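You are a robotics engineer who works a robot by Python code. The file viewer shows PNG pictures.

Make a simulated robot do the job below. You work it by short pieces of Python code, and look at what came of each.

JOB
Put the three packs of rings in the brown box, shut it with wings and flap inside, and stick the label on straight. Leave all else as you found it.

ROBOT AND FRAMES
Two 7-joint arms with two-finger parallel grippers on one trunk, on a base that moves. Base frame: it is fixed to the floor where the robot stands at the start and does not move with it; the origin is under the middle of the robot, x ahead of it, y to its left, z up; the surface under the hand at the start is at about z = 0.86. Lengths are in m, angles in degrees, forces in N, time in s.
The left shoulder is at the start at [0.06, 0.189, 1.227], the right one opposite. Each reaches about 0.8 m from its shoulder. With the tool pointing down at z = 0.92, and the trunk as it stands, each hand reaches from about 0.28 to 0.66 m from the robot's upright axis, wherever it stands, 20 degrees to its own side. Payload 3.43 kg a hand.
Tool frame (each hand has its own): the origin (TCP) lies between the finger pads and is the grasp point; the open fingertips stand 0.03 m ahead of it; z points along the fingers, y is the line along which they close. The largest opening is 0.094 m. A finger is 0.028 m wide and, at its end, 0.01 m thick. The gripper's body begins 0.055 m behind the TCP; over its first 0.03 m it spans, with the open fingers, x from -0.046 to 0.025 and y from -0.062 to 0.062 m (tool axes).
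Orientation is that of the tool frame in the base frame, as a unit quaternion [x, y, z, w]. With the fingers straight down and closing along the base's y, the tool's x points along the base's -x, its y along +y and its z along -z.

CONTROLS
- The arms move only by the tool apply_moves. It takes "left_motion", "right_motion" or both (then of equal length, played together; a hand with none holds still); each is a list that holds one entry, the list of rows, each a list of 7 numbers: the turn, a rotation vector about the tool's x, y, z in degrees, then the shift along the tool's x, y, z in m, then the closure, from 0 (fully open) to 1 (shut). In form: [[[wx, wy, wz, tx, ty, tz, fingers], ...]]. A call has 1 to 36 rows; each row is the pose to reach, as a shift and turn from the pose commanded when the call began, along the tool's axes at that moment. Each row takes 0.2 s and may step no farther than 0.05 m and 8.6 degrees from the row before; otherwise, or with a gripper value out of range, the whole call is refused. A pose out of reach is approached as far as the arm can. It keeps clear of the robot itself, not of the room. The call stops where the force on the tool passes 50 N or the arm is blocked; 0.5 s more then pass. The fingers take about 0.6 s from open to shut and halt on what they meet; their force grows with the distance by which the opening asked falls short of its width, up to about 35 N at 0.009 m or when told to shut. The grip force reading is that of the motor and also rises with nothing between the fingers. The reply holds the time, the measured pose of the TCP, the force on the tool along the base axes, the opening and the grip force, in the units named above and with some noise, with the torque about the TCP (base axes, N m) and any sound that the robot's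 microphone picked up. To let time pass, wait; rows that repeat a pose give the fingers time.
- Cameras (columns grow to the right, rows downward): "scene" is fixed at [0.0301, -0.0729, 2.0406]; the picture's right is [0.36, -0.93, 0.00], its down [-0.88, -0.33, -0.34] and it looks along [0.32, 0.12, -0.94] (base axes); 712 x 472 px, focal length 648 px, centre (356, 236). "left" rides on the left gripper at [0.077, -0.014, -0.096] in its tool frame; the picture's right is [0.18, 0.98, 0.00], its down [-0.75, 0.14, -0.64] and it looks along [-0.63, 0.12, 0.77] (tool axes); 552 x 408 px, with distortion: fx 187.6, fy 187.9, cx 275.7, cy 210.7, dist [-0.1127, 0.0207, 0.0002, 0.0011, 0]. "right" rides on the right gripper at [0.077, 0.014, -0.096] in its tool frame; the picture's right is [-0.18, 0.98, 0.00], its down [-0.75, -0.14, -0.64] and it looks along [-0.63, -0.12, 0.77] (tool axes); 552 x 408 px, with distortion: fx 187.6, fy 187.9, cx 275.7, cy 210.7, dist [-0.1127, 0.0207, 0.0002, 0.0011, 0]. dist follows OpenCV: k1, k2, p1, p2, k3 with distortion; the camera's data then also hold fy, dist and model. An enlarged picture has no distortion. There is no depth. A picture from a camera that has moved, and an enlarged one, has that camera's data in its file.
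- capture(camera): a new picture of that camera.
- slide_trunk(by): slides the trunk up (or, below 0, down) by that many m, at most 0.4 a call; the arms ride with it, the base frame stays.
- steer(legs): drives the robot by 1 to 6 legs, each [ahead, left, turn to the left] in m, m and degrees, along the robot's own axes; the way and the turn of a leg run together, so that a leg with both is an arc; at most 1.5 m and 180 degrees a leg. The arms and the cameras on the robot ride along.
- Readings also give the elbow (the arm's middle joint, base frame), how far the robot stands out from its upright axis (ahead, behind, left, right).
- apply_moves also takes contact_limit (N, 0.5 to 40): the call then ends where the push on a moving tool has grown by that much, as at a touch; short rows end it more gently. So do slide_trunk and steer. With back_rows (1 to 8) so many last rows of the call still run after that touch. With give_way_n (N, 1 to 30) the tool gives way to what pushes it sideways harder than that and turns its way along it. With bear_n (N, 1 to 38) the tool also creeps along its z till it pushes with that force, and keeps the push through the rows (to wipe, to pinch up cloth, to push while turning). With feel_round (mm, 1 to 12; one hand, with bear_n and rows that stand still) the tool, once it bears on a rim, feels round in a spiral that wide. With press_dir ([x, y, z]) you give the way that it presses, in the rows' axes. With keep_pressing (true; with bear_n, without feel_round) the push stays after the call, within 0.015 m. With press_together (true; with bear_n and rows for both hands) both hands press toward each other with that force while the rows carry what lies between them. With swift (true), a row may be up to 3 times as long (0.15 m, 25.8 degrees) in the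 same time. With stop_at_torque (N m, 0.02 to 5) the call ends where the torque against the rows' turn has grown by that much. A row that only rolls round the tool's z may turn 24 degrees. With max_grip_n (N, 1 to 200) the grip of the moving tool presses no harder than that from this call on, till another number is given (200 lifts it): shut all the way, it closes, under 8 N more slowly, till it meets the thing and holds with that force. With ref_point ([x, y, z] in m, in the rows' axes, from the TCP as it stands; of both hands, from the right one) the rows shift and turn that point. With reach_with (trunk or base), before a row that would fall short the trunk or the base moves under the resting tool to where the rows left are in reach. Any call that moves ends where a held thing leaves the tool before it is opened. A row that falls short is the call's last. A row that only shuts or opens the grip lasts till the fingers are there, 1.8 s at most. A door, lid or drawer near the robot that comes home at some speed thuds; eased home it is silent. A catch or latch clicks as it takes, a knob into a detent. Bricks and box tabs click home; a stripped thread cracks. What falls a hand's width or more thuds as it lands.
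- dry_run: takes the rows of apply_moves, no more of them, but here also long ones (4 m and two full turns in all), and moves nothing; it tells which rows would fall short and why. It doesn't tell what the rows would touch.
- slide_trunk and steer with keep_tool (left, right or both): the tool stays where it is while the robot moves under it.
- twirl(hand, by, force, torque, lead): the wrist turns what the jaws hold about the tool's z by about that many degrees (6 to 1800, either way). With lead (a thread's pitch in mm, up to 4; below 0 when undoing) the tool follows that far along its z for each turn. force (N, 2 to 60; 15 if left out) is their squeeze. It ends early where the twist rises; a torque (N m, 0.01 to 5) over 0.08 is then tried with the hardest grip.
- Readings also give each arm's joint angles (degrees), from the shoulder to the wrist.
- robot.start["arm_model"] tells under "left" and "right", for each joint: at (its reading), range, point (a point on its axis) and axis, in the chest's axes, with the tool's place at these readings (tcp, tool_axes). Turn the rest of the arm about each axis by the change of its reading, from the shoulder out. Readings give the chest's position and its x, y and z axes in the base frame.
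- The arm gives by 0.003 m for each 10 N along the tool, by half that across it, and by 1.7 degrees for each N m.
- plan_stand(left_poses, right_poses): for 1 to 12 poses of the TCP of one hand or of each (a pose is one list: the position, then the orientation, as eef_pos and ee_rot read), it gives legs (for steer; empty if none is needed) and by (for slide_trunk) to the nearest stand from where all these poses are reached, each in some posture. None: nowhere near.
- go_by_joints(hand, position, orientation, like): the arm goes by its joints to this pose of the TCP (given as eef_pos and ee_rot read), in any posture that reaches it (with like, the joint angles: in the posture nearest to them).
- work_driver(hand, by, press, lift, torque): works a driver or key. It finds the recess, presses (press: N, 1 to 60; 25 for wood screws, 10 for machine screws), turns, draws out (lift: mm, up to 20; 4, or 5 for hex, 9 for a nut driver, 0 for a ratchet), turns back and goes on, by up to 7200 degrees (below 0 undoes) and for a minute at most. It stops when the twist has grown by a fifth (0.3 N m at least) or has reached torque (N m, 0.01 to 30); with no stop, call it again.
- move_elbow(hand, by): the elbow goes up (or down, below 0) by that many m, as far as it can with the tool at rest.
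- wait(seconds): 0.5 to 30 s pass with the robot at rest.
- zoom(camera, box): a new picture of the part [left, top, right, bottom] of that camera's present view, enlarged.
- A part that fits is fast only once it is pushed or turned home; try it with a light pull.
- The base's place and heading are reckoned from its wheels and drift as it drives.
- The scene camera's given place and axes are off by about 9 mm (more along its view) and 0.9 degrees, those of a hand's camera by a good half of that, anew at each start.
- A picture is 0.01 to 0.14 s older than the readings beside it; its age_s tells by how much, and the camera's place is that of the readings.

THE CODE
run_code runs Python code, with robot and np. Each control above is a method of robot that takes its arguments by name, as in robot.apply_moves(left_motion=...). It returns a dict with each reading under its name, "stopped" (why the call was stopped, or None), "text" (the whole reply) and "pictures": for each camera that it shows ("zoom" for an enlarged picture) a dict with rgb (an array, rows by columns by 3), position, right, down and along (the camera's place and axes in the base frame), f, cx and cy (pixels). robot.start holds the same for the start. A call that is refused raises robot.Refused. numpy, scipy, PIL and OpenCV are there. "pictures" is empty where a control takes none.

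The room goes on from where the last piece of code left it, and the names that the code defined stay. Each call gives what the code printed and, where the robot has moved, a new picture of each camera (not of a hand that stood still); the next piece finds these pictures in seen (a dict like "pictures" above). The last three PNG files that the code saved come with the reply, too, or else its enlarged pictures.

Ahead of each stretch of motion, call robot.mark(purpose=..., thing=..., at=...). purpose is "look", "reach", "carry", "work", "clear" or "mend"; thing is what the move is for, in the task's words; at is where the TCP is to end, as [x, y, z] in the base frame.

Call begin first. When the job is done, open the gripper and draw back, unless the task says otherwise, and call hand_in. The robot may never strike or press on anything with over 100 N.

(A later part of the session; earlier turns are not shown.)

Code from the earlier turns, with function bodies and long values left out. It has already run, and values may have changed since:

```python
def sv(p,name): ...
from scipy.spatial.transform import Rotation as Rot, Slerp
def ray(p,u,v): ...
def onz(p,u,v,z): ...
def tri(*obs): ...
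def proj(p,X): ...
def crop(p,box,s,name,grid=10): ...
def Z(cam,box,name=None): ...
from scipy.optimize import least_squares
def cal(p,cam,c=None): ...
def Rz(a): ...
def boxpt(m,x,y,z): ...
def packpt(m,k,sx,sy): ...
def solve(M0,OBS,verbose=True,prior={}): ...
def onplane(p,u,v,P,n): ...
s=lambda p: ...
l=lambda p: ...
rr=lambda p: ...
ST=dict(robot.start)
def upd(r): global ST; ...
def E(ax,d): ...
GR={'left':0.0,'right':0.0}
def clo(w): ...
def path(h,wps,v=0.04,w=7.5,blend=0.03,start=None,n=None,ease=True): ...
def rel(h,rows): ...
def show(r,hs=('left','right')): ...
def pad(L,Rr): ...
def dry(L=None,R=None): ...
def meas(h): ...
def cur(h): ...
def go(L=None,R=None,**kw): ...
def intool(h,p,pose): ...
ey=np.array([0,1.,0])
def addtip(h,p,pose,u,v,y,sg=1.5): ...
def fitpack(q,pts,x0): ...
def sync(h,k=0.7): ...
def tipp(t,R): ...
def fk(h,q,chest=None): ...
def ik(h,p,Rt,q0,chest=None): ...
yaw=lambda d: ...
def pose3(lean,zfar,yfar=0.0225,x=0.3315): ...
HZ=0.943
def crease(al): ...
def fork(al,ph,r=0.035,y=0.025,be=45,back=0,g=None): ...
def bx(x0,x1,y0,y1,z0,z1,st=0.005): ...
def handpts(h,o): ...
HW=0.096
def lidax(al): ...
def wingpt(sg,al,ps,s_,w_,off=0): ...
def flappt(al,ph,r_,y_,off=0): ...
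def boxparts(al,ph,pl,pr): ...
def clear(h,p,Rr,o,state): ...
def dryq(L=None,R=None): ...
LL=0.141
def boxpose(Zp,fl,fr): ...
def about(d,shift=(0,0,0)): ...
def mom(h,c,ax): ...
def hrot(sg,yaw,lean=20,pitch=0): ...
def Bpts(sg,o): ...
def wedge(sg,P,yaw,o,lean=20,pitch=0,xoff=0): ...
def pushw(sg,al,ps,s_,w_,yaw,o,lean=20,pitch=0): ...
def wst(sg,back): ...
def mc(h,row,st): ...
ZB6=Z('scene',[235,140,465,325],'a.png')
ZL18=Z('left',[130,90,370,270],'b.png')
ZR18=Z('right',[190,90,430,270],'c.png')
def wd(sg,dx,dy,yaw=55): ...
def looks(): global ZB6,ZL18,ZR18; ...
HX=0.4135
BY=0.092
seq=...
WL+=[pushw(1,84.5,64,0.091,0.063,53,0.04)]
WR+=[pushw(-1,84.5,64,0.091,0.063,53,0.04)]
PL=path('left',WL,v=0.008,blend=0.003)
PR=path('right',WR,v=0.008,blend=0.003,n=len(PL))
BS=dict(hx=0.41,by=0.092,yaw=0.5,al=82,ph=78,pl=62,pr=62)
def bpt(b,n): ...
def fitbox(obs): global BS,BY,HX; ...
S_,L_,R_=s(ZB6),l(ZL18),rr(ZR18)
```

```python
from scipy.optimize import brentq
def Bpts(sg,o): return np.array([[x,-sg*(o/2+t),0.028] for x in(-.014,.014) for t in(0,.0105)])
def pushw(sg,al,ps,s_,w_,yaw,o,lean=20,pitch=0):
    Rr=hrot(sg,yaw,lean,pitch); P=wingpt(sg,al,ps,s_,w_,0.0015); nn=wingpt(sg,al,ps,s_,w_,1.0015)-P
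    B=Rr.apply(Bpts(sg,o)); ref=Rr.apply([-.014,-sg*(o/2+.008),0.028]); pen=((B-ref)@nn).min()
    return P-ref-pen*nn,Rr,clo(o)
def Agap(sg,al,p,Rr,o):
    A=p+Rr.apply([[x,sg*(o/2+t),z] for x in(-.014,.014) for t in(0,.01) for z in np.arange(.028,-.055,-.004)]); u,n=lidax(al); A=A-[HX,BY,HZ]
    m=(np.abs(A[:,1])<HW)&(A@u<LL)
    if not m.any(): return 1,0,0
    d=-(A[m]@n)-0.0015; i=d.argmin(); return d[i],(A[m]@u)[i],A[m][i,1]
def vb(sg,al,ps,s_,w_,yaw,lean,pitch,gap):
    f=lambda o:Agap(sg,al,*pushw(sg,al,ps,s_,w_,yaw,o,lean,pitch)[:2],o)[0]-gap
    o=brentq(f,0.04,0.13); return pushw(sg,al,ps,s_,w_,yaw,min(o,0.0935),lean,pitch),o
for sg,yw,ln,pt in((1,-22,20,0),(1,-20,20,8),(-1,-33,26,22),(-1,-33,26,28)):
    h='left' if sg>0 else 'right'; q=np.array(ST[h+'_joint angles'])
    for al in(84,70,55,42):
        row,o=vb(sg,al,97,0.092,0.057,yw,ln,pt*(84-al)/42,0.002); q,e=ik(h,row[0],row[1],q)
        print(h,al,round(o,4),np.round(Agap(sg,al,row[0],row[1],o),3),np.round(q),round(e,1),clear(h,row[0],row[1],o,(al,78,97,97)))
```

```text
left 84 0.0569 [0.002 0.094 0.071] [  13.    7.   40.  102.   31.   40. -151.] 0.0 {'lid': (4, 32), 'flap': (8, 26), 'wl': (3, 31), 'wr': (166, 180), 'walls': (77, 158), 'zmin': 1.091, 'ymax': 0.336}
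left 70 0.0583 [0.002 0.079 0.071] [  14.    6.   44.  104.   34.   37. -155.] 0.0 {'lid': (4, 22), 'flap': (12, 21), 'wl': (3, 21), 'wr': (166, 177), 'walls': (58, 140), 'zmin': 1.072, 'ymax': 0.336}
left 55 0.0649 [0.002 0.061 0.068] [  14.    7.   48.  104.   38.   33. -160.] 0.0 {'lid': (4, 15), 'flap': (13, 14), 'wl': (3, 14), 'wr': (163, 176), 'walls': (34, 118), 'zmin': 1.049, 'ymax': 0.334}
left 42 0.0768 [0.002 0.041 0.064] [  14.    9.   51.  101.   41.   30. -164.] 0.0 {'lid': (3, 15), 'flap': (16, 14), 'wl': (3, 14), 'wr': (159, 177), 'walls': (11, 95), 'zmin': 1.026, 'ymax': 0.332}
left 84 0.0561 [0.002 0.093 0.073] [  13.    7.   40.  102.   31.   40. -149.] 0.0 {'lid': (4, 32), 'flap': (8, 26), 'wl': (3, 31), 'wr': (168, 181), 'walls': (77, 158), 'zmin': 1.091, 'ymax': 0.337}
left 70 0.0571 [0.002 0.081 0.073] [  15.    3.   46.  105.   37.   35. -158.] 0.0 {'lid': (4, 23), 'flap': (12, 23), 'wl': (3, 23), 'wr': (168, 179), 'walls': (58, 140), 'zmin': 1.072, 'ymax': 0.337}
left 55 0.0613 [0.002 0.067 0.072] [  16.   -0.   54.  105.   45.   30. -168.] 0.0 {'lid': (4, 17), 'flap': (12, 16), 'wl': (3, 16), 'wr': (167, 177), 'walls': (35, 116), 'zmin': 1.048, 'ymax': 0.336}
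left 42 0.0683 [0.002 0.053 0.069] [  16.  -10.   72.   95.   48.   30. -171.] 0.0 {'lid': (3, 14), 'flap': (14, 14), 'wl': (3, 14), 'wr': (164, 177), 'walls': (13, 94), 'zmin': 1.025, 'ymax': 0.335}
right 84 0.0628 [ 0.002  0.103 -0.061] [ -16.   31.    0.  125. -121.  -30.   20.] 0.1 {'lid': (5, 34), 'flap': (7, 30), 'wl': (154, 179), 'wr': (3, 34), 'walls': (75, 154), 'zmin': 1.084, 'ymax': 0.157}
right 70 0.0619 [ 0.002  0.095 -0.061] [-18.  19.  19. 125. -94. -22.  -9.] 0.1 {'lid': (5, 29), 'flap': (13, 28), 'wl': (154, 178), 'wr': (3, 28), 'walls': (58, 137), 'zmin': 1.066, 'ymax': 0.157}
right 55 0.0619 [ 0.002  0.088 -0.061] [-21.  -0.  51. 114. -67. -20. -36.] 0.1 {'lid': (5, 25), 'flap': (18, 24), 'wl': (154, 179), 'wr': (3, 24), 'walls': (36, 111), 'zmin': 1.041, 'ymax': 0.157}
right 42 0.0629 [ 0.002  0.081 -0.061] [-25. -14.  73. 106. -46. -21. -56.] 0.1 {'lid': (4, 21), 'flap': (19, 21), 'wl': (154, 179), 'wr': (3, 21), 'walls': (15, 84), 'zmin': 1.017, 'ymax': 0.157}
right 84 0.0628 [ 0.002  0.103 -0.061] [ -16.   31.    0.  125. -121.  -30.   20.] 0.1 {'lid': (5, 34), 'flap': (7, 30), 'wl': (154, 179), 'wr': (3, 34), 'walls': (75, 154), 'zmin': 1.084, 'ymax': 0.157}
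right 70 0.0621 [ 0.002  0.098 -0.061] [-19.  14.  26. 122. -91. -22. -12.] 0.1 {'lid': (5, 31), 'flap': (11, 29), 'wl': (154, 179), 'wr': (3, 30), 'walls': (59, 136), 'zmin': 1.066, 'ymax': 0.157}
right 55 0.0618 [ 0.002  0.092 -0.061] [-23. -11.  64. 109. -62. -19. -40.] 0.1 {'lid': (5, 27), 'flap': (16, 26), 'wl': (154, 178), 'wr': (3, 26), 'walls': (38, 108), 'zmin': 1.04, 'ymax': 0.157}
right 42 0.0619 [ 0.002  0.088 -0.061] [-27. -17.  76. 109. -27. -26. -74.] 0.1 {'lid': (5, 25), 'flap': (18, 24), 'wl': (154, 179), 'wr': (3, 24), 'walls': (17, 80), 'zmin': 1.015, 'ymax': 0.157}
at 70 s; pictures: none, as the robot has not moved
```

```python
END={1:(-20,20),-1:(-33,26)}
def foldrows(sg,n=15):
    yw,ln=END[sg]; _,oe=vb(sg,83,98,0.092,0.057,yw,ln,0,0.004); out=[]
    tt=np.linspace(0,n,n*20+1); vel=np.minimum(1,np.minimum(tt,n-tt)/1.5+1e-6); sc=np.cumsum(vel); sc=(sc/sc[-1])[20::20]
    for t in sc: out.append(pushw(sg,83.8-0.8*t,64.4+(98-64.4)*t,0.092,0.058-0.001*t,53+(yw-53)*t,np.interp(t,[0,0.5,0.75,1],[0.04,0.068,0.068,oe]),20+(ln-20)*t))
    return out
def lidrows(sg,a0,a1,n,s_=0.092,w_=0.057,ps=98):
    yw,ln=END[sg]; pt={1:5,-1:22}[sg]
    tt=np.linspace(0,n,n*20+1); vel=np.minimum(1,np.minimum(tt,n-tt)/1.5+1e-6); sc=np.cumsum(vel); sc=(sc/sc[-1])[20::20]
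    return [vb(sg,al,ps,s_,w_,yw,ln,pt*(83-al)/42,0.002)[0] for al in a0+(a1-a0)*sc]
PL,PR=foldrows(1),foldrows(-1)
t=dryq(PL+lidrows(1,83,42,10),PR+lidrows(-1,83,42,10)); print(t, PL[0][0]-cur('left')[0])
if 'every' in t: r=go(PL,PR); looks()
```

```text
every row is in reach [ 0.0002 -0.0011 -0.0009]
t 73.9 stopped: None {}
  left [0.3804, 0.1955, 1.054] F [-0.6, 1.9, 0.0] T [0.04, 0.02, -0.03] open 0.0591 grip 0.5 q [13.4, 7.0, 40.1, 101.9, 30.8, 40.1, -149.0]
  right [0.3822, -0.0052, 1.0582] F [1.0, -1.0, 0.4] T [0.0, 0.06, 0.04] open 0.0657 grip 0.3 q [-16.1, 29.9, 1.7, 124.4, -121.3, -29.3, 19.7]
at 74 s; pictures: scene, right, left, a.png, b.png, c.png
```

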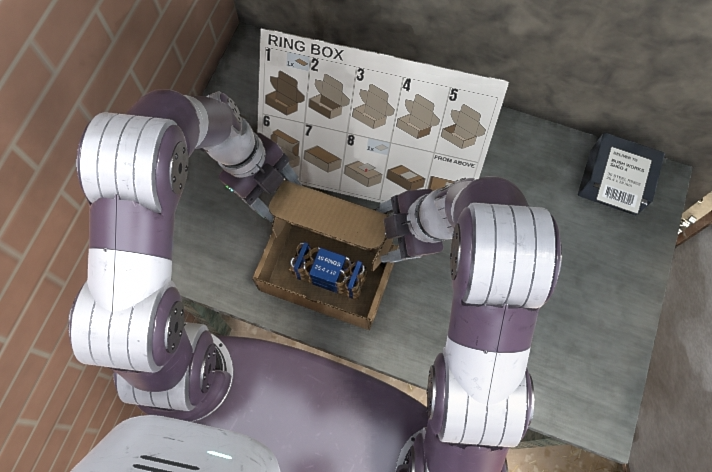

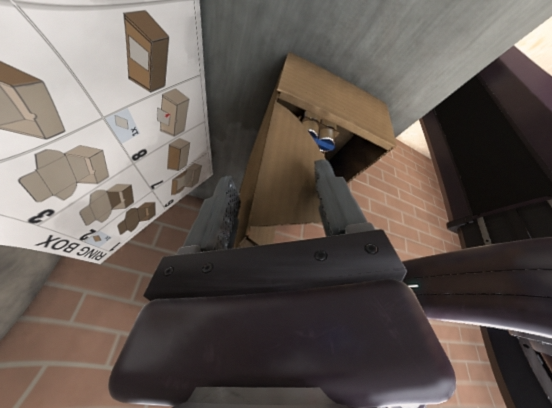

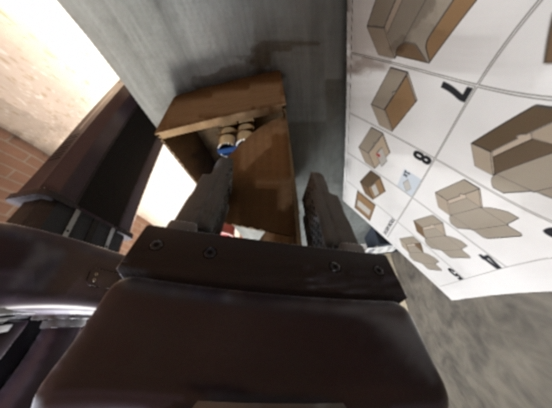

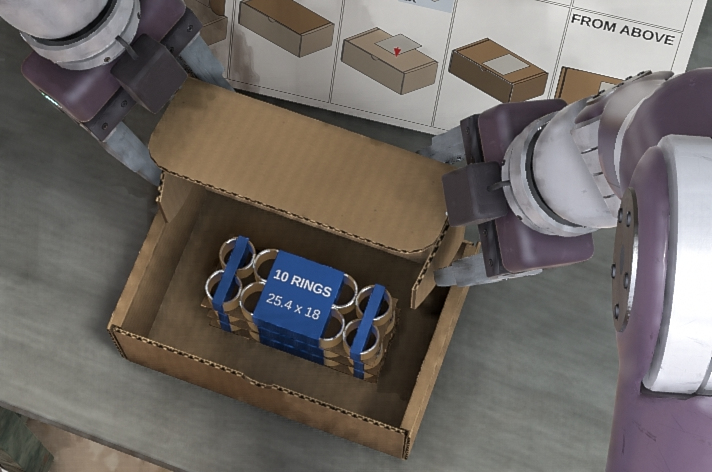

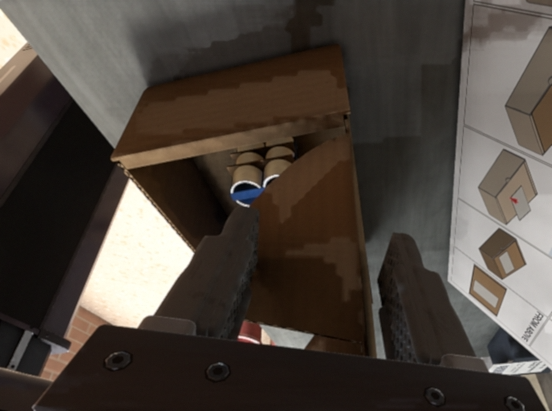

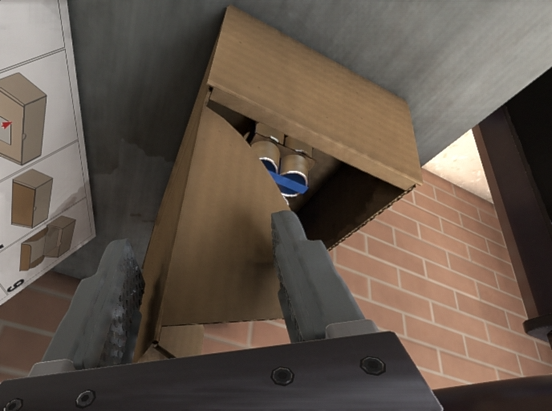

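```python
S_,L_,R_=s(ZB6),l(ZL18),rr(ZR18); BS.update(pl=97,pr=97)
fitbox([('FL',S_,107,327),('FR',S_,408,431),('waL',S_,158,198),('wbL',S_,168,224),('waR',S_,412,286),('wbR',S_,416,306),
('FL',L_,111,158),('BL',L_,350,112),('BbL',L_,341,44),('FbL',L_,147,88),('FR',R_,422,181),('BR',R_,209,85),('BbR',R_,229,5),('FbR',R_,406,98),('lidR',R_,155,343),('wbR',R_,282,200) if False else ('lidR',R_,155,343)])
def fingers():
    for h,sg in(('left',1),('right',-1)):
        p,Rr=meas(h); o=ST[h+'_opening']; X=p+Rr.apply(Bpts(sg,o)); ps=BS['pl' if sg>0 else 'pr']; O=wingpt(sg,BS['al'],ps,0,0)
        A=np.stack([wingpt(sg,BS['al'],ps,1,0)-O,wingpt(sg,BS['al'],ps,0,1)-O,wingpt(sg,BS['al'],ps,0,0,1)-O],1); Y=(X-O)@A; print(h,'B',Y[Y[:,2].argmin()],'A',np.round(Agap(sg,BS['al'],p,Rr,o),4))
fingers()
```

```text
{'hx': 0.4016, 'by': 0.0935, 'yaw': 0.4466, 'al': 87.5835, 'ph': 78.0, 'pl': 98.7832, 'pr': 97.4513}
[('FR', [1.0, 4.0]), ('waL', [1.0, 6.0]), ('waR', [-0.0, 7.0]), ('wbR', [-5.0, 5.0]), ('FL', [2.0, -6.0]), ('BL', [-1.0, -8.0]), ('BbL', [-0.0, -8.0]), ('FbL', [-0.0, -7.0]), ('BR', [1.0, -9.0]), ('BbR', [0.0, -6.0])]
left B [0.088  0.0506 0.0016] A [0.0038 0.0924 0.0704]
right B [0.0895 0.051  0.0026] A [ 0.0034  0.1027 -0.0598]
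at 74 s; pictures: none, as the robot has not moved
```

```python
sync('left',0.5); sync('right',0.5)
def lidrows(sg,a0,a1,n,s_=0.0885,w_=0.051,ps=98,gap=0.002):
    yw,ln=END[sg]; pt={1:5,-1:24}[sg]
    tt=np.linspace(0,n,n*20+1); vel=np.minimum(1,np.minimum(tt,n-tt)/1.5+1e-6); sc=np.cumsum(vel); sc=(sc/sc[-1])[20::20]
    return [vb(sg,al,ps,s_,w_,yw,ln,pt*(87.6-al)/46,gap)[0] for al in a0+(a1-a0)*sc]
PL,PR=lidrows(1,87.6,60,9),lidrows(-1,87.6,60,9)
print(PL[0][0]-cur('left')[0],PR[0][0]-cur('right')[0])
robot.mark(purpose='work',thing='box lid with its wings',at=lidrows(-1,60,42,3)[-1][0].tolist())
r=go(PL,PR); looks()
```

```text
[0.0002 0.0037 0.    ] [ 0.0003 -0.0013 -0.0005]
t 75.9 stopped: None {}
  left [0.3494, 0.1978, 1.0216] F [1.1, 0.5, 2.4] T [-0.04, -0.07, -0.01] open 0.0537 grip 0.9 q [16.1, 2.4, 49.2, 105.9, 40.8, 32.1, -163.4]
  right [0.3427, -0.0093, 1.0323] F [0.2, -1.8, 3.4] T [0.1, -0.03, -0.01] open 0.0545 grip 2.1 q [-20.6, 9.3, 35.1, 123.8, -61.7, -22.5, -42.0]
at 76 s; pictures: scene, right, left, a.png, b.png, c.png
```

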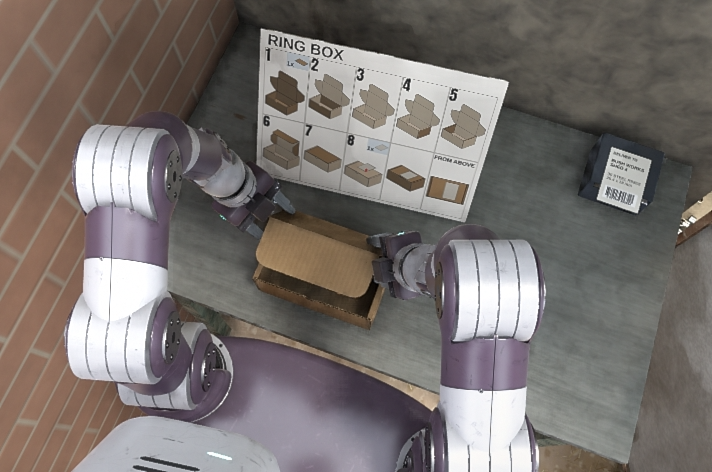

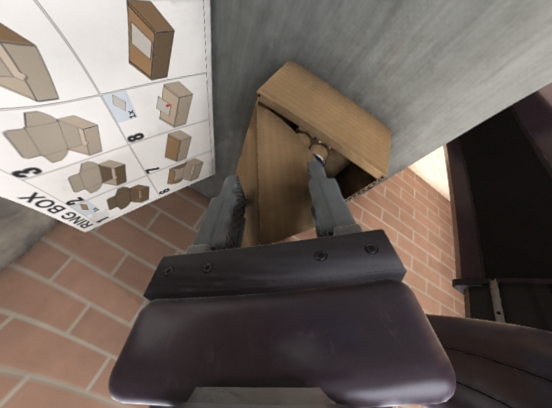

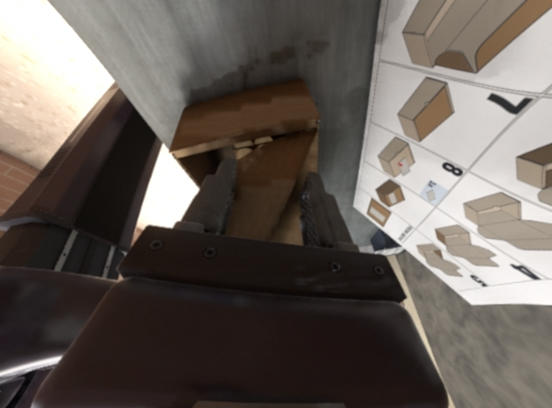

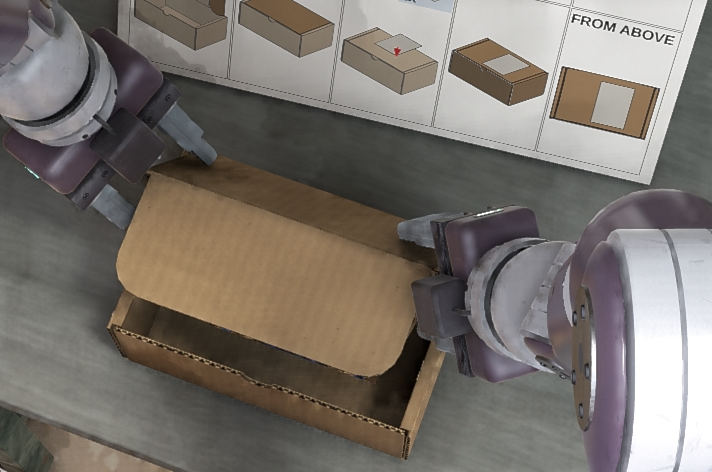

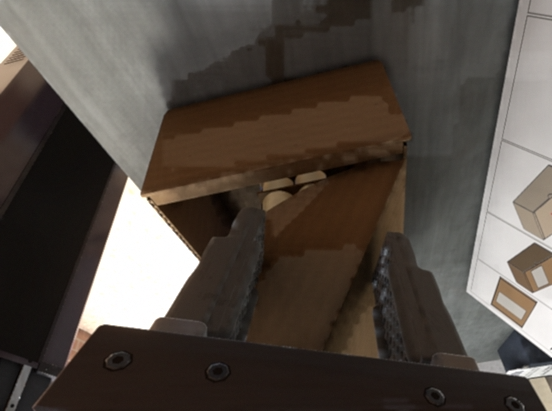

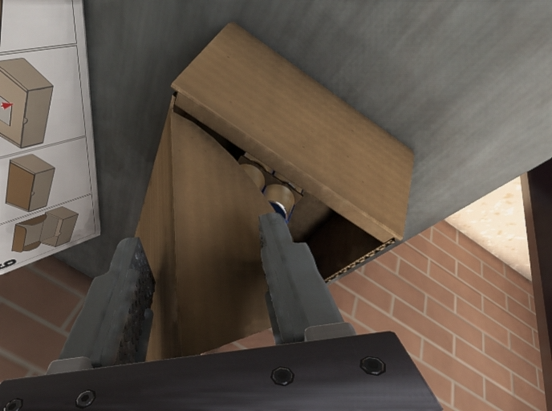

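```python
S_,L_,R_=s(ZB6),l(ZL18),rr(ZR18); BS.update(al=62)
fitbox([('FL',S_,107,327),('FR',S_,408,431),('lidL',S_,148,172),('ftL',S_,131,293),('ftR',S_,362,375),
('FL',L_,140,193),('BL',L_,411,137),('BbL',L_,382,62),('FbL',L_,166,110),('FR',R_,403,238),('BR',R_,172,85),('BbR',R_,230,23),('FbR',R_,414,151)])
fingers()
```

```text
{'hx': 0.4014, 'by': 0.0928, 'yaw': 0.2937, 'al': 61.0891, 'ph': 65.2572, 'pl': 98.7832, 'pr': 97.4513}
[('FR', [1.0, 5.0]), ('lidL', [-3.0, -0.0]), ('ftR', [-4.0, -1.0]), ('BL', [-2.0, -5.0]), ('BbL', [-2.0, -8.0]), ('FbL', [-0.0, -4.0]), ('FR', [-1.0, -5.0]), ('BR', [2.0, -7.0]), ('BbR', [3.0, -9.0]), ('FbR', [1.0, -4.0])]
left B [0.0846 0.0456 0.0025] A [0.0013 0.0683 0.0744]
right B [0.0885 0.0444 0.0023] A [ 0.0016  0.0899 -0.0659]
at 76 s; pictures: none, as the robot has not moved
```

```python
PL,PR=lidrows(1,60,39,8,gap=0.0015),lidrows(-1,60,39,8,gap=0.0015)
print(mc('left',PL[-1],(39,70,98,98)),mc('right',PR[-1],(39,70,98,98)))
t=dryq(PL,PR); print(t)
if 'every' in t: r=go(PL,PR); looks()
```

```text
{'lid': 2, 'flap': 16, 'wl': 3, 'wr': 165, 'walls': 9, 'zmin': 1.022, 'ymax': 0.337} {'lid': 4, 'flap': 20, 'wl': 157, 'wr': 3, 'walls': 13, 'zmin': 1.01, 'ymax': 0.158}
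every row is in reach
t 78.0 stopped: None {}
  left [0.3404, 0.1944, 0.9893] F [0.0, 1.2, 2.0] T [0.02, -0.07, 0.0] open 0.0644 grip 1.3 q [16.0, 0.0, 59.3, 102.3, 49.1, 27.8, -172.7]
  right [0.3211, -0.0082, 1.0011] F [0.8, 0.5, 1.4] T [0.06, -0.03, 0.0] open 0.0546 grip 1.6 q [-26.4, -0.6, 57.2, 119.7, -24.3, -32.5, -77.7]
at 78 s; pictures: scene, right, left, a.png, b.png, c.png
```

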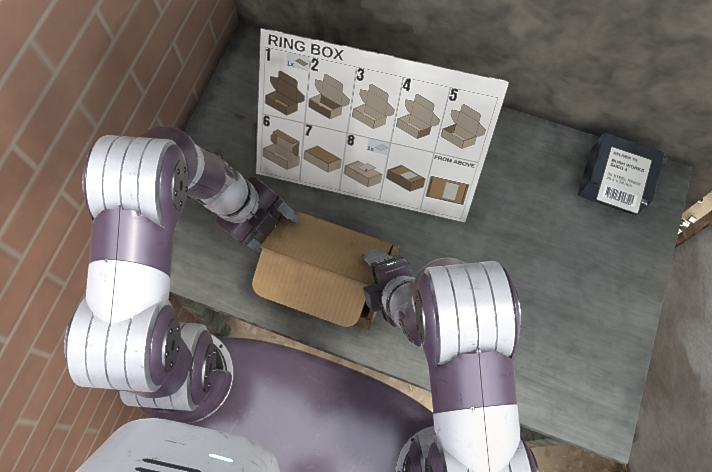

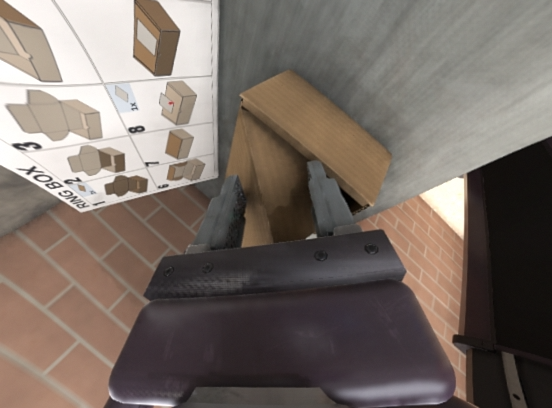

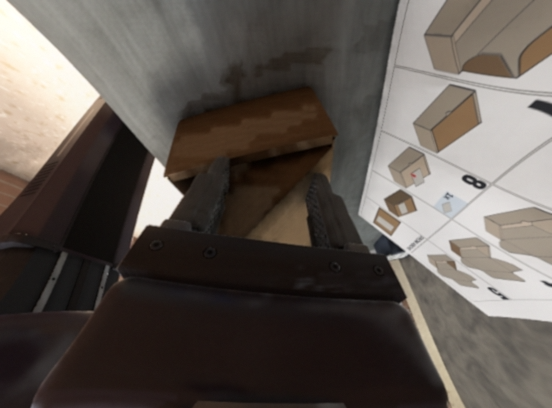

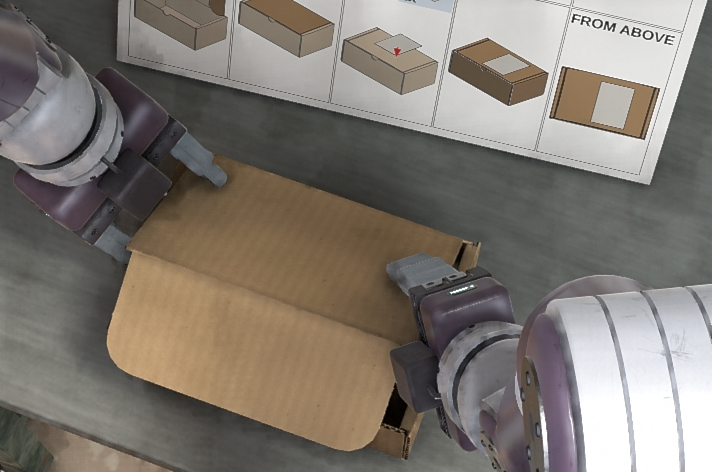

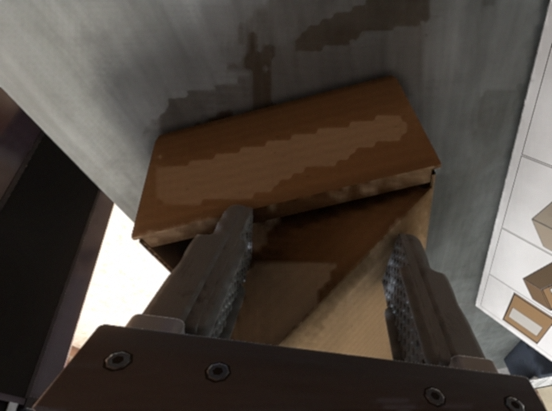

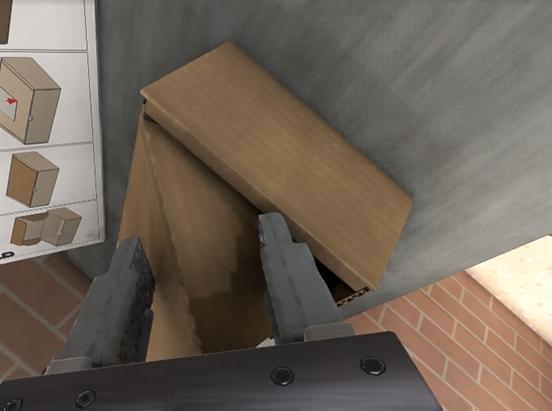

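```python
S_,L_,R_=s(ZB6),l(ZL18),rr(ZR18); BS.update(al=40,ph=68)
fitbox([('FR',S_,408,431),('BR',S_,481,243),('lidL',S_,129,247),('ftL',S_,122,369),('ftR',S_,343,450),
('FL',L_,132,238),('BL',L_,441,164),('BbL',L_,398,77),('FbL',L_,158,137),('FR',R_,378,291),('BR',R_,141,92),('BbR',R_,228,42),('FbR',R_,413,201)])
fingers()
AA,RR_=0.058,0.042
def vblock(al,ph,y=0.015,lean=3,up=0,a=None,r_=None,extra=0):
    a=AA if a is None else a; r_=RR_ if r_ is None else r_
    u,n=lidax(al); PA=np.array([HX,BY+y,HZ])+(LL-a)*u-0.0015*n; PB=flappt(al,ph,r_,y,0.0015); d=PA-PB
    o=np.linalg.norm(d)+extra; Rr=hrot(1,0,lean,np.degrees(np.arctan2(d[2],d[0])))
    return PA-Rr.apply([0,o/2,0.028])+[0,0,up],Rr,clo(o)
def apush(al,o,pitch,y=0.015,lean=3):
    u,n=lidax(al); PA=np.array([HX,BY+y,HZ])+(LL-AA)*u-0.0015*n; Rr=hrot(1,0,lean,pitch)
    return PA-Rr.apply([0,o/2,0.028]),Rr,clo(o)
al0,ph0=BS['al'],BS['ph']; pc,rc=cur('left')
for lean in(3,0,6,-3):
    P1=path('left',[(pc+[0.0,0.014,0.006],hrot(1,-17,18,3),clo(.07)),(pc+[-0.025,0.012,0.06],hrot(1,-5,10,-8),clo(.09)),vblock(al0,ph0,up=0.02,lean=lean),vblock(al0,ph0,up=0.004,lean=lean)],v=0.025,blend=0.008)
    P2=[vblock(al0+(36-al0)*t,ph0+(110-ph0)*t,lean=lean) for t in np.linspace(0,1,8)]+[vblock(a,110,lean=lean) for a in(33,30,27)]+[apush(a,0.08,5,lean=lean) for a in(20,10,0)]
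    print(lean,len(P1),dryq(P1+P2))
for row in P1+P2[::3]: print(row[0],round((1-row[2])*.094,3),mc('left',row,(al0,ph0,89,98)))
```

```text
{'hx': 0.4016, 'by': 0.0928, 'yaw': 0.4641, 'al': 39.4017, 'ph': 60.8875, 'pl': 98.7832, 'pr': 97.4513}
[('FR', [2.0, 4.0]), ('ftR', [-3.0, -2.0]), ('FL', [2.0, -5.0]), ('BL', [-2.0, -4.0]), ('BbL', [-3.0, -8.0]), ('FbL', [0.0, -5.0]), ('FR', [-2.0, -8.0]), ('BR', [4.0, -6.0]), ('BbR', [5.0, -6.0]), ('FbR', [3.0, -8.0])]
left B [0.0836 0.0463 0.0012] A [0.0005 0.0459 0.0692]
right B [0.088  0.0453 0.0014] A [ 0.0005  0.0804 -0.0649]
3 10 every row is in reach
0 10 left hand would fall short: row 21 (row 21: joint 2 at its end (1 is at the shoulder); short by 0.004 m and 2.0 degrees; another posture of the arm reaches the last pose; with reach_with the robot looks for a place from which the rows are in reach)
6 10 left hand would fall short: row 21 (row 21: joint 2 at its end (1 is at the shoulder); short by 0.006 m and 3.0 degrees; another posture of the arm reaches the last pose; with reach_with the robot looks for a place from which the rows are in reach)
-3 10 every row is in reach
[0.3408 0.2023 0.9923] 0.068 {'lid': 4, 'flap': 20, 'wl': 3, 'wr': 172, 'walls': 15, 'zmin': 1.027, 'ymax': 0.342}
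[0.3357 0.209  1.0064] 0.074 {'lid': 11, 'flap': 22, 'wl': 9, 'wr': 183, 'walls': 33, 'zmin': 1.047, 'ymax': 0.345}
[0.3267 0.2083 1.0256] 0.081 {'lid': 15, 'flap': 12, 'wl': 8, 'wr': 186, 'walls': 51, 'zmin': 1.072, 'ymax': 0.338}
[0.3179 0.2074 1.0447] 0.088 {'lid': 24, 'flap': 6, 'wl': 20, 'wr': 191, 'walls': 66, 'zmin': 1.087, 'ymax': 0.331}
[0.3134 0.1895 1.0503] 0.09 {'lid': 25, 'flap': 7, 'wl': 25, 'wr': 176, 'walls': 69, 'zmin': 1.092, 'ymax': 0.307}
[0.3104 0.1662 1.0515] 0.089 {'lid': 22, 'flap': 9, 'wl': 27, 'wr': 154, 'walls': 73, 'zmin': 1.093, 'ymax': 0.278}
[0.3074 0.1429 1.0528] 0.089 {'lid': 20, 'flap': 13, 'wl': 41, 'wr': 132, 'walls': 82, 'zmin': 1.094, 'ymax': 0.248}
[0.3043 0.1197 1.0541] 0.088 {'lid': 17, 'flap': 17, 'wl': 60, 'wr': 111, 'walls': 93, 'zmin': 1.094, 'ymax': 0.218}
[0.3026 0.1064 1.0466] 0.088 {'lid': 9, 'flap': 11, 'wl': 70, 'wr': 95, 'walls': 86, 'zmin': 1.085, 'ymax': 0.202}
[0.3026 0.1064 1.0388] 0.088 {'lid': 3, 'flap': 4, 'wl': 69, 'wr': 89, 'walls': 78, 'zmin': 1.077, 'ymax': 0.202}
[0.3026 0.1064 1.0348] 0.088 {'lid': 2, 'flap': 1, 'wl': 69, 'wr': 86, 'walls': 74, 'zmin': 1.073, 'ymax': 0.202}
[0.3004 0.1064 1.0263] 0.078 {'lid': 1, 'flap': 1, 'wl': 69, 'wr': 79, 'walls': 57, 'zmin': 1.075, 'ymax': 0.202}
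[0.3009 0.1064 1.0191] 0.066 {'lid': 0, 'flap': 1, 'wl': 69, 'wr': 74, 'walls': 44, 'zmin': 1.069, 'ymax': 0.202}
[0.2945 0.1064 1.0064] 0.061 {'lid': 1, 'flap': 1, 'wl': 61, 'wr': 67, 'walls': 26, 'zmin': 1.046, 'ymax': 0.202}
[0.2778 0.1064 0.9833] 0.08 {'lid': 1, 'flap': 1, 'wl': 42, 'wr': 61, 'walls': 19, 'zmin': 1.032, 'ymax': 0.202}
at 78 s; pictures: scene
```

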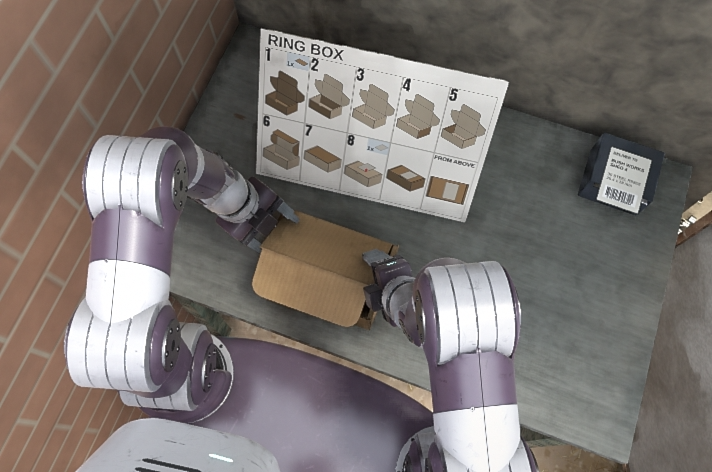

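```python
AA,RR_=0.06,0.04
P1=path('left',[(pc+[0.0,0.013,0.004],hrot(1,-17,18,3),clo(.07)),(pc+[-0.02,0.016,0.064],hrot(1,-5,10,-10),clo(.09)),vblock(al0,ph0,up=0.022),vblock(al0,ph0,up=0.004)],v=0.018,blend=0.006)
pr_,rr_=cur('right'); u,n=lidax(al0); Ac=np.array([HX,BY-0.065,HZ])+0.0804*u-0.002*n
def rotA(d): Rr=Rot.from_rotvec(u*np.radians(d)); return Ac+Rr.apply(pr_-Ac),Rr*rr_,GR['right']
PR=[rotA(d) for d in(5,11,13)]
print([np.round(x[0]-pc,4) for x in P1[:3]])
P2=[vblock(al0+(36-al0)*t,ph0+(110-ph0)*t) for t in np.linspace(0,1,8)]+[vblock(a,110) for a in(33,30,27)]+[apush(a,0.08,5) for a in(20,10,0)]
t=dryq(P1+P2,PR); print(t)
if 'every' in t:
    robot.mark(purpose='reach',thing='flap of the box lid',at=vblock(al0,ph0)[0].tolist())
    r=go(P1,PR); sync('left'); looks()
```

```text
[array([0.    , 0.0055, 0.0017]), array([-0.0025,  0.0134,  0.0115]), array([-0.008 ,  0.0142,  0.0279])]
every row is in reach
t 81.0 stopped: None {}
  left [0.3037, 0.1086, 1.0365] F [0.2, 0.7, 1.0] T [-0.01, -0.05, 0.02] open 0.0884 grip 0.2 q [-13.4, 9.2, 34.2, 111.8, 9.9, 39.6, -84.5]
  right [0.3267, -0.0087, 1.0067] F [1.3, 0.4, 2.3] T [0.05, -0.03, -0.06] open 0.0547 grip 1.1 q [-28.6, -0.6, 52.3, 118.3, -26.7, -19.2, -82.9]
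at 81 s; pictures: scene, right, left, a.png, b.png, c.png
```

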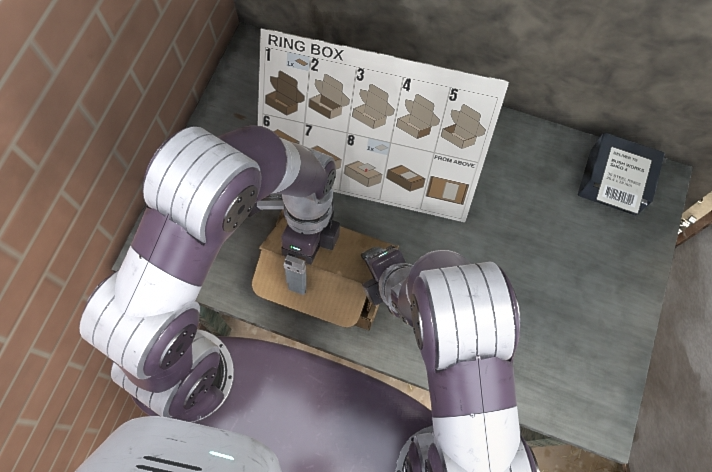

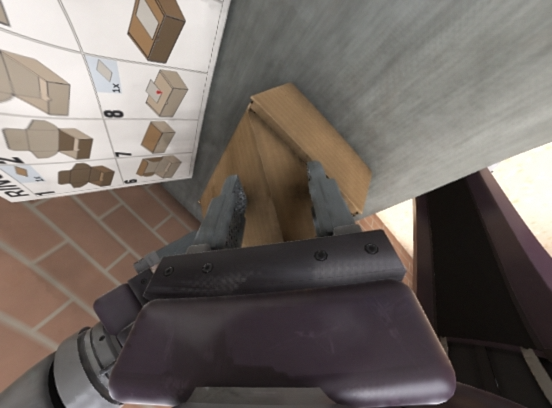

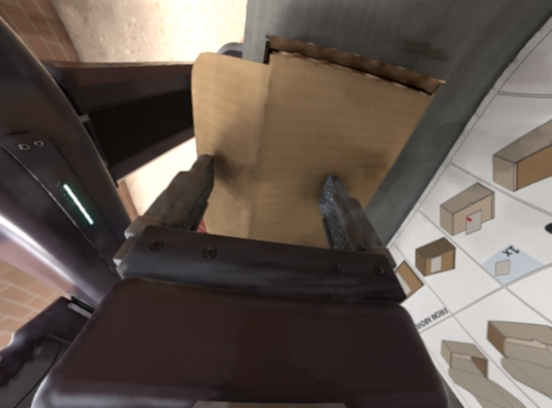

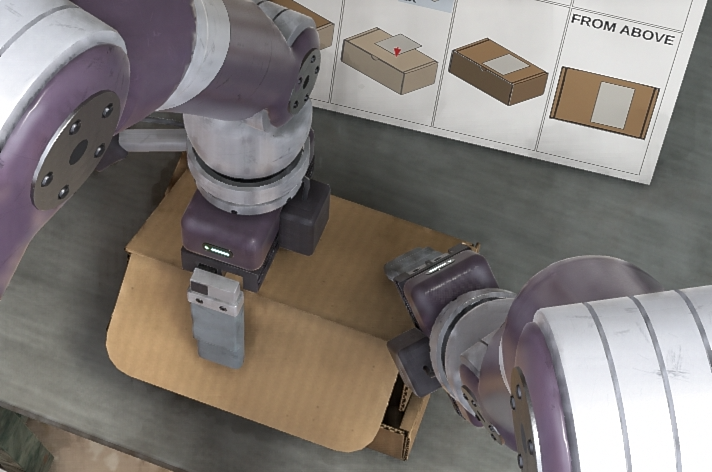

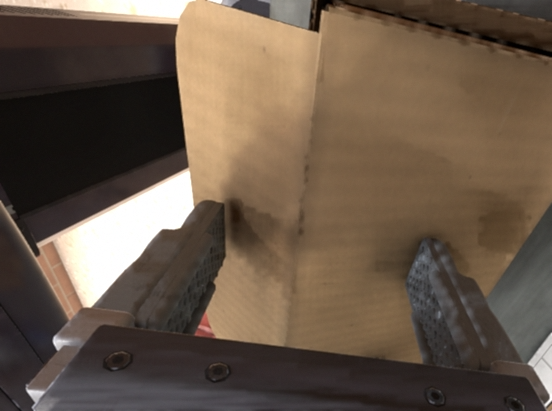

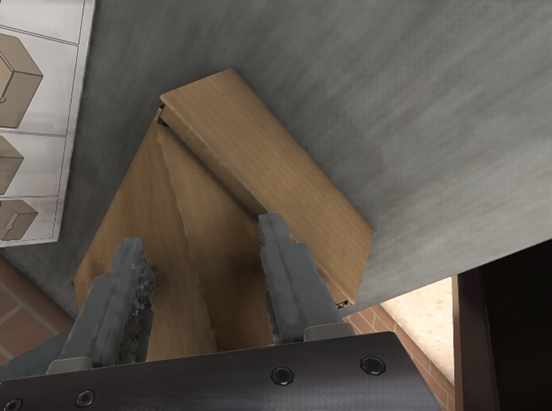

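```python
robot.mark(purpose='work',thing='flap of the box lid',at=vblock(27,110)[0].tolist())
P2=[vblock(al0+(37-al0)*t,ph0+(109-ph0)*t) for t in np.linspace(0,1,10)]
r=go(P2); ZB6=Z('scene',[235,200,415,340],'a.png'); ZL18=Z('left',[120,0,420,225],'b.png')
```

```text
t 83.3 stopped: None {}
  left [0.3049, 0.1088, 1.0219] F [-1.1, 0.3, 1.9] T [0.02, 0.18, 0.06] open 0.0629 grip 0.7 q [-16.2, 0.3, 40.7, 121.1, 9.1, 15.4, -82.3]
at 83 s; pictures: scene, left, a.png, b.png
```

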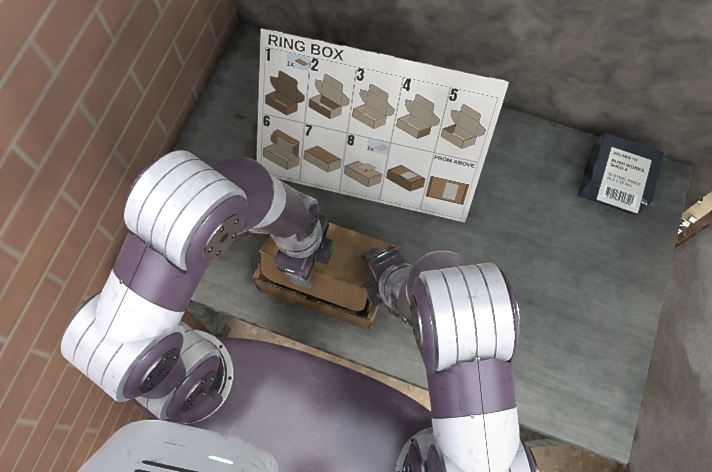

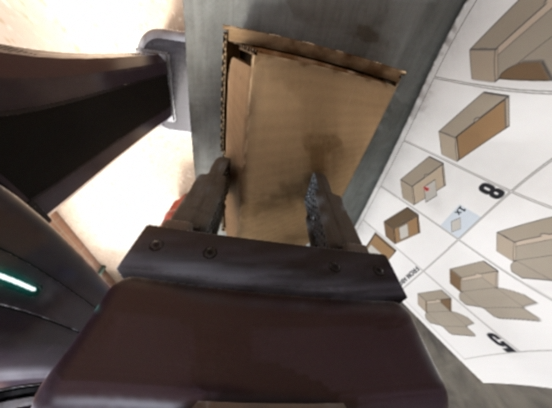

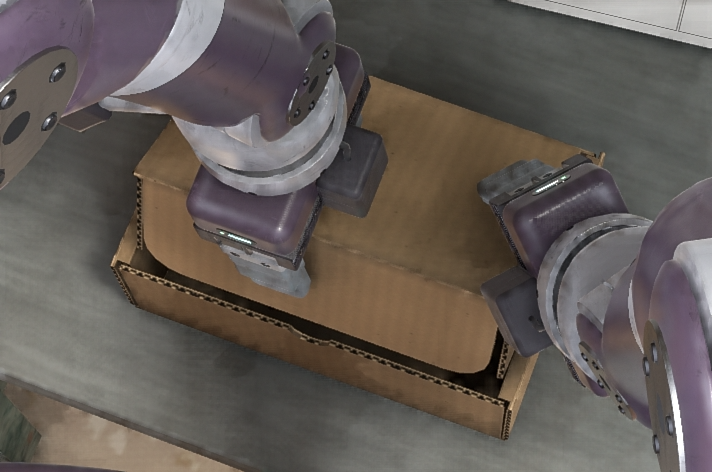

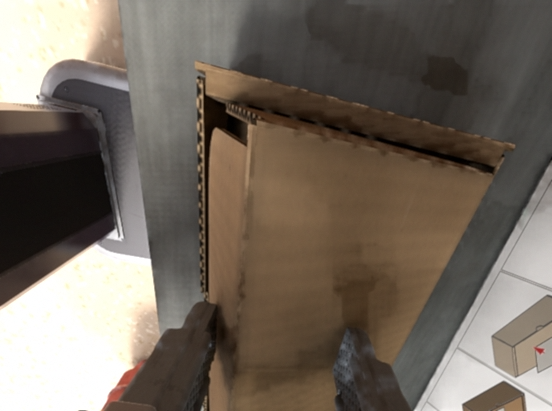

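```python
S_,L_=s(ZB6),l(ZL18)
a_,b_=boxpose(ZB6,(111,266),(510,403))
def line2(p1,a1,b1,p2,a2,b2,ys=(0.03,0.15)):
    pl=[]
    for p,a,b in((p1,a1,b1),(p2,a2,b2)):
        o,d1=ray(p,*a); _,d2=ray(p,*b); nn=np.cross(d1,d2); pl.append((nn,nn@o))
    return [np.linalg.solve(np.array([pl[0][0],pl[1][0],ey]),[pl[0][1],pl[1][1],y]) for y in ys]
print('flap tip',line2(S_,(185,279),(445,371),L_,(210,160),(209,290)))
print('wall top',line2(S_,(150,276),(480,394),L_,(201,100),(204,280)))
print('crease',line2(S_,(140,176),(470,289),L_,(252,140),(238,330)))
print('lidL',tri((S_,134,173),(L_,252,121)),'hinge',onz(L_,493,175,0.944),'FL',tri((S_,111,266),(L_,195,62)))
```

```text
front corners [0.2563 0.201  0.943 ] [ 0.2611 -0.0165  0.943 ] mid [0.2587 0.0923 0.943 ] yaw 1.259504902731105
flap tip [array([0.2625, 0.03  , 0.9539]), array([0.2623, 0.15  , 0.9484])]
wall top [array([0.2592, 0.03  , 0.9461]), array([0.2583, 0.15  , 0.9451])]
crease [array([0.2868, 0.03  , 1.032 ]), array([0.2858, 0.15  , 1.0271])]
lidL (array([0.2854, 0.1882, 1.0274]), [0.0001, 0.0001]) hinge [0.3979 0.1883 0.944 ] FL (array([0.2559, 0.1998, 0.946 ]), [0.0005, 0.0005])
at 83 s; pictures: none, as the robot has not moved
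```

```python
P2=[vblock(a,113.5) for a in(37,36.3,34.8,33,31,29.2,28)]
t=dryq(P2); print(t,[round((1-x[2])*.094,4) for x in P2[:1]])
if 'every' in t:
    r=go(P2); ZB6=Z('scene',[235,200,415,340],'a.png'); ZL18=Z('left',[120,0,420,225],'b.png')
```

```text
every row is in reach [0.0597]
t 85.2 stopped: None {}
  left [0.2947, 0.1092, 1.0059] F [-3.3, 0.4, 4.0] T [0.04, -0.04, 0.03] open 0.0577 grip 2.1 q [-20.2, 3.9, 40.0, 131.3, 12.3, -8.1, -82.1]
at 85 s; pictures: scene, left, a.png, b.png
```

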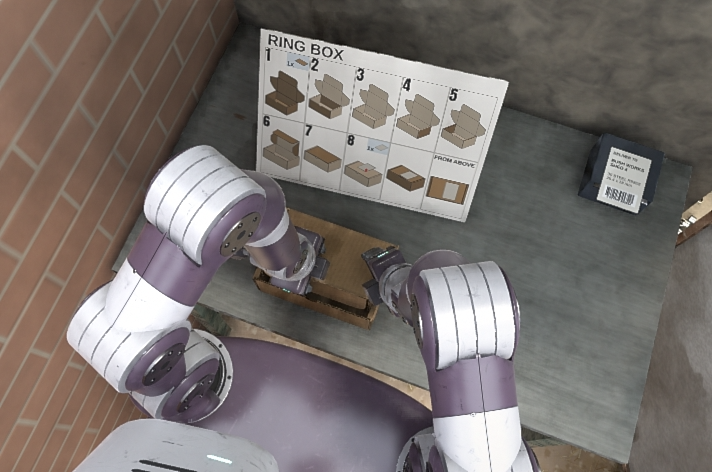

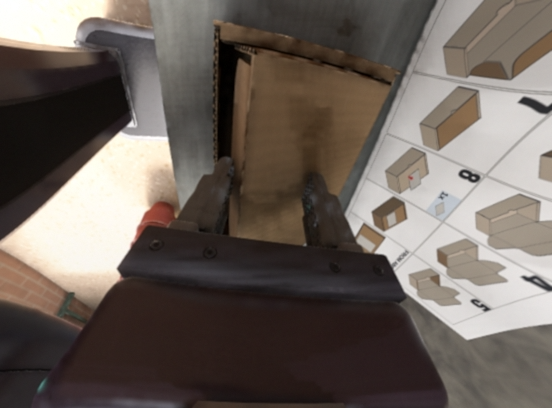

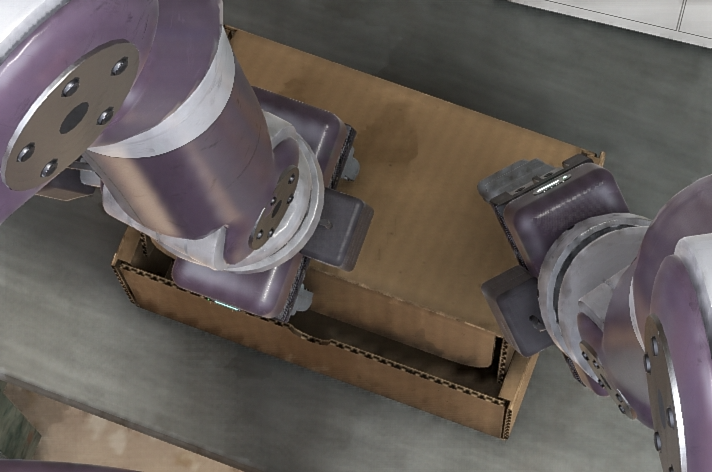

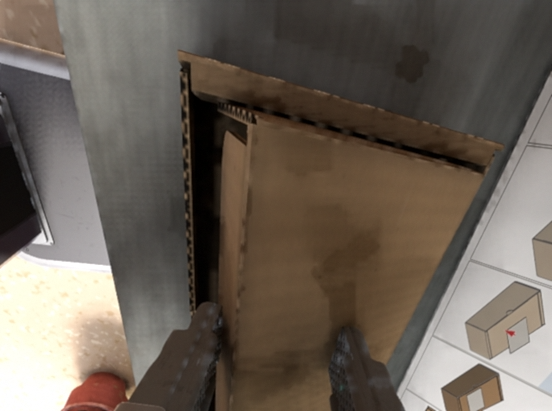

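```python
S_,L_=s(ZB6),l(ZL18)
print('flap tip',line2(S_,(330,318),(460,364),L_,(222,160),(218,290)))
print('wall top',line2(S_,(150,276),(480,394),L_,(185,90),(193,300)))
c=tri((S_,232,33),(L_,485,174)); print('hinge',c)
X=onplane(L_,251,119,[0,0.1885,0],ey); print('lidL',X,np.degrees(np.arctan2(X[2]-0.945,0.4-X[0])))
p,Rr=meas('left'); print(p+Rr.apply([[0,-0.029,0.028],[0,-0.039,0.028],[0,0.029,0.028]]))
```

```text
flap tip [array([0.2727, 0.03  , 0.9348]), array([0.2735, 0.15  , 0.9249])]
wall top [array([0.2597, 0.03  , 0.9437]), array([0.2591, 0.15  , 0.9412])]
hinge (array([0.3949, 0.1895, 0.9508]), [0.0008, 0.0008])
lidL [0.2766 0.1885 1.0009] 24.3736278199955
[[0.2725 0.1077 0.9723]
 [0.2628 0.1077 0.9701]
 [0.3291 0.108  0.985 ]]
at 85 s; pictures: none, as the robot has not moved
```

```python
sync('left',0.5)
robot.mark(purpose='work',thing='box lid',at=apush(0,0.082,4)[0].tolist())
P3=[apush(a,o,pt) for a,o,pt in[(27,.065,11),(24.5,.073,9),(21,.08,7),(17.5,.082,5.5),(14,.082,4.5),(11,.082,4),(8.5,.082,4)]]
P4=[apush(a,0.082,4) for a in np.arange(7,-1.1,-1.5)]
t=dryq(P3+P4); print(t)
if 'every' in t:
    r=go(P3+P4,contact_limit=9); ZB6=Z('scene',[235,200,415,340],'a.png'); ZL18=Z('left',[120,0,420,225],'b.png'); ZR18=Z('right',[170,60,450,270],'c.png')
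```

```text
every row is in reach
t 88.1 stopped: None {}
  left [0.2797, 0.1085, 0.9708] F [1.5, 0.6, 4.2] T [0.06, -0.25, 0.01] open 0.0808 grip 1.4 q [-18.9, 15.6, 36.4, 129.9, -13.0, -7.1, -58.3]
at 88 s; pictures: scene, left, a.png, b.png, c.png
```

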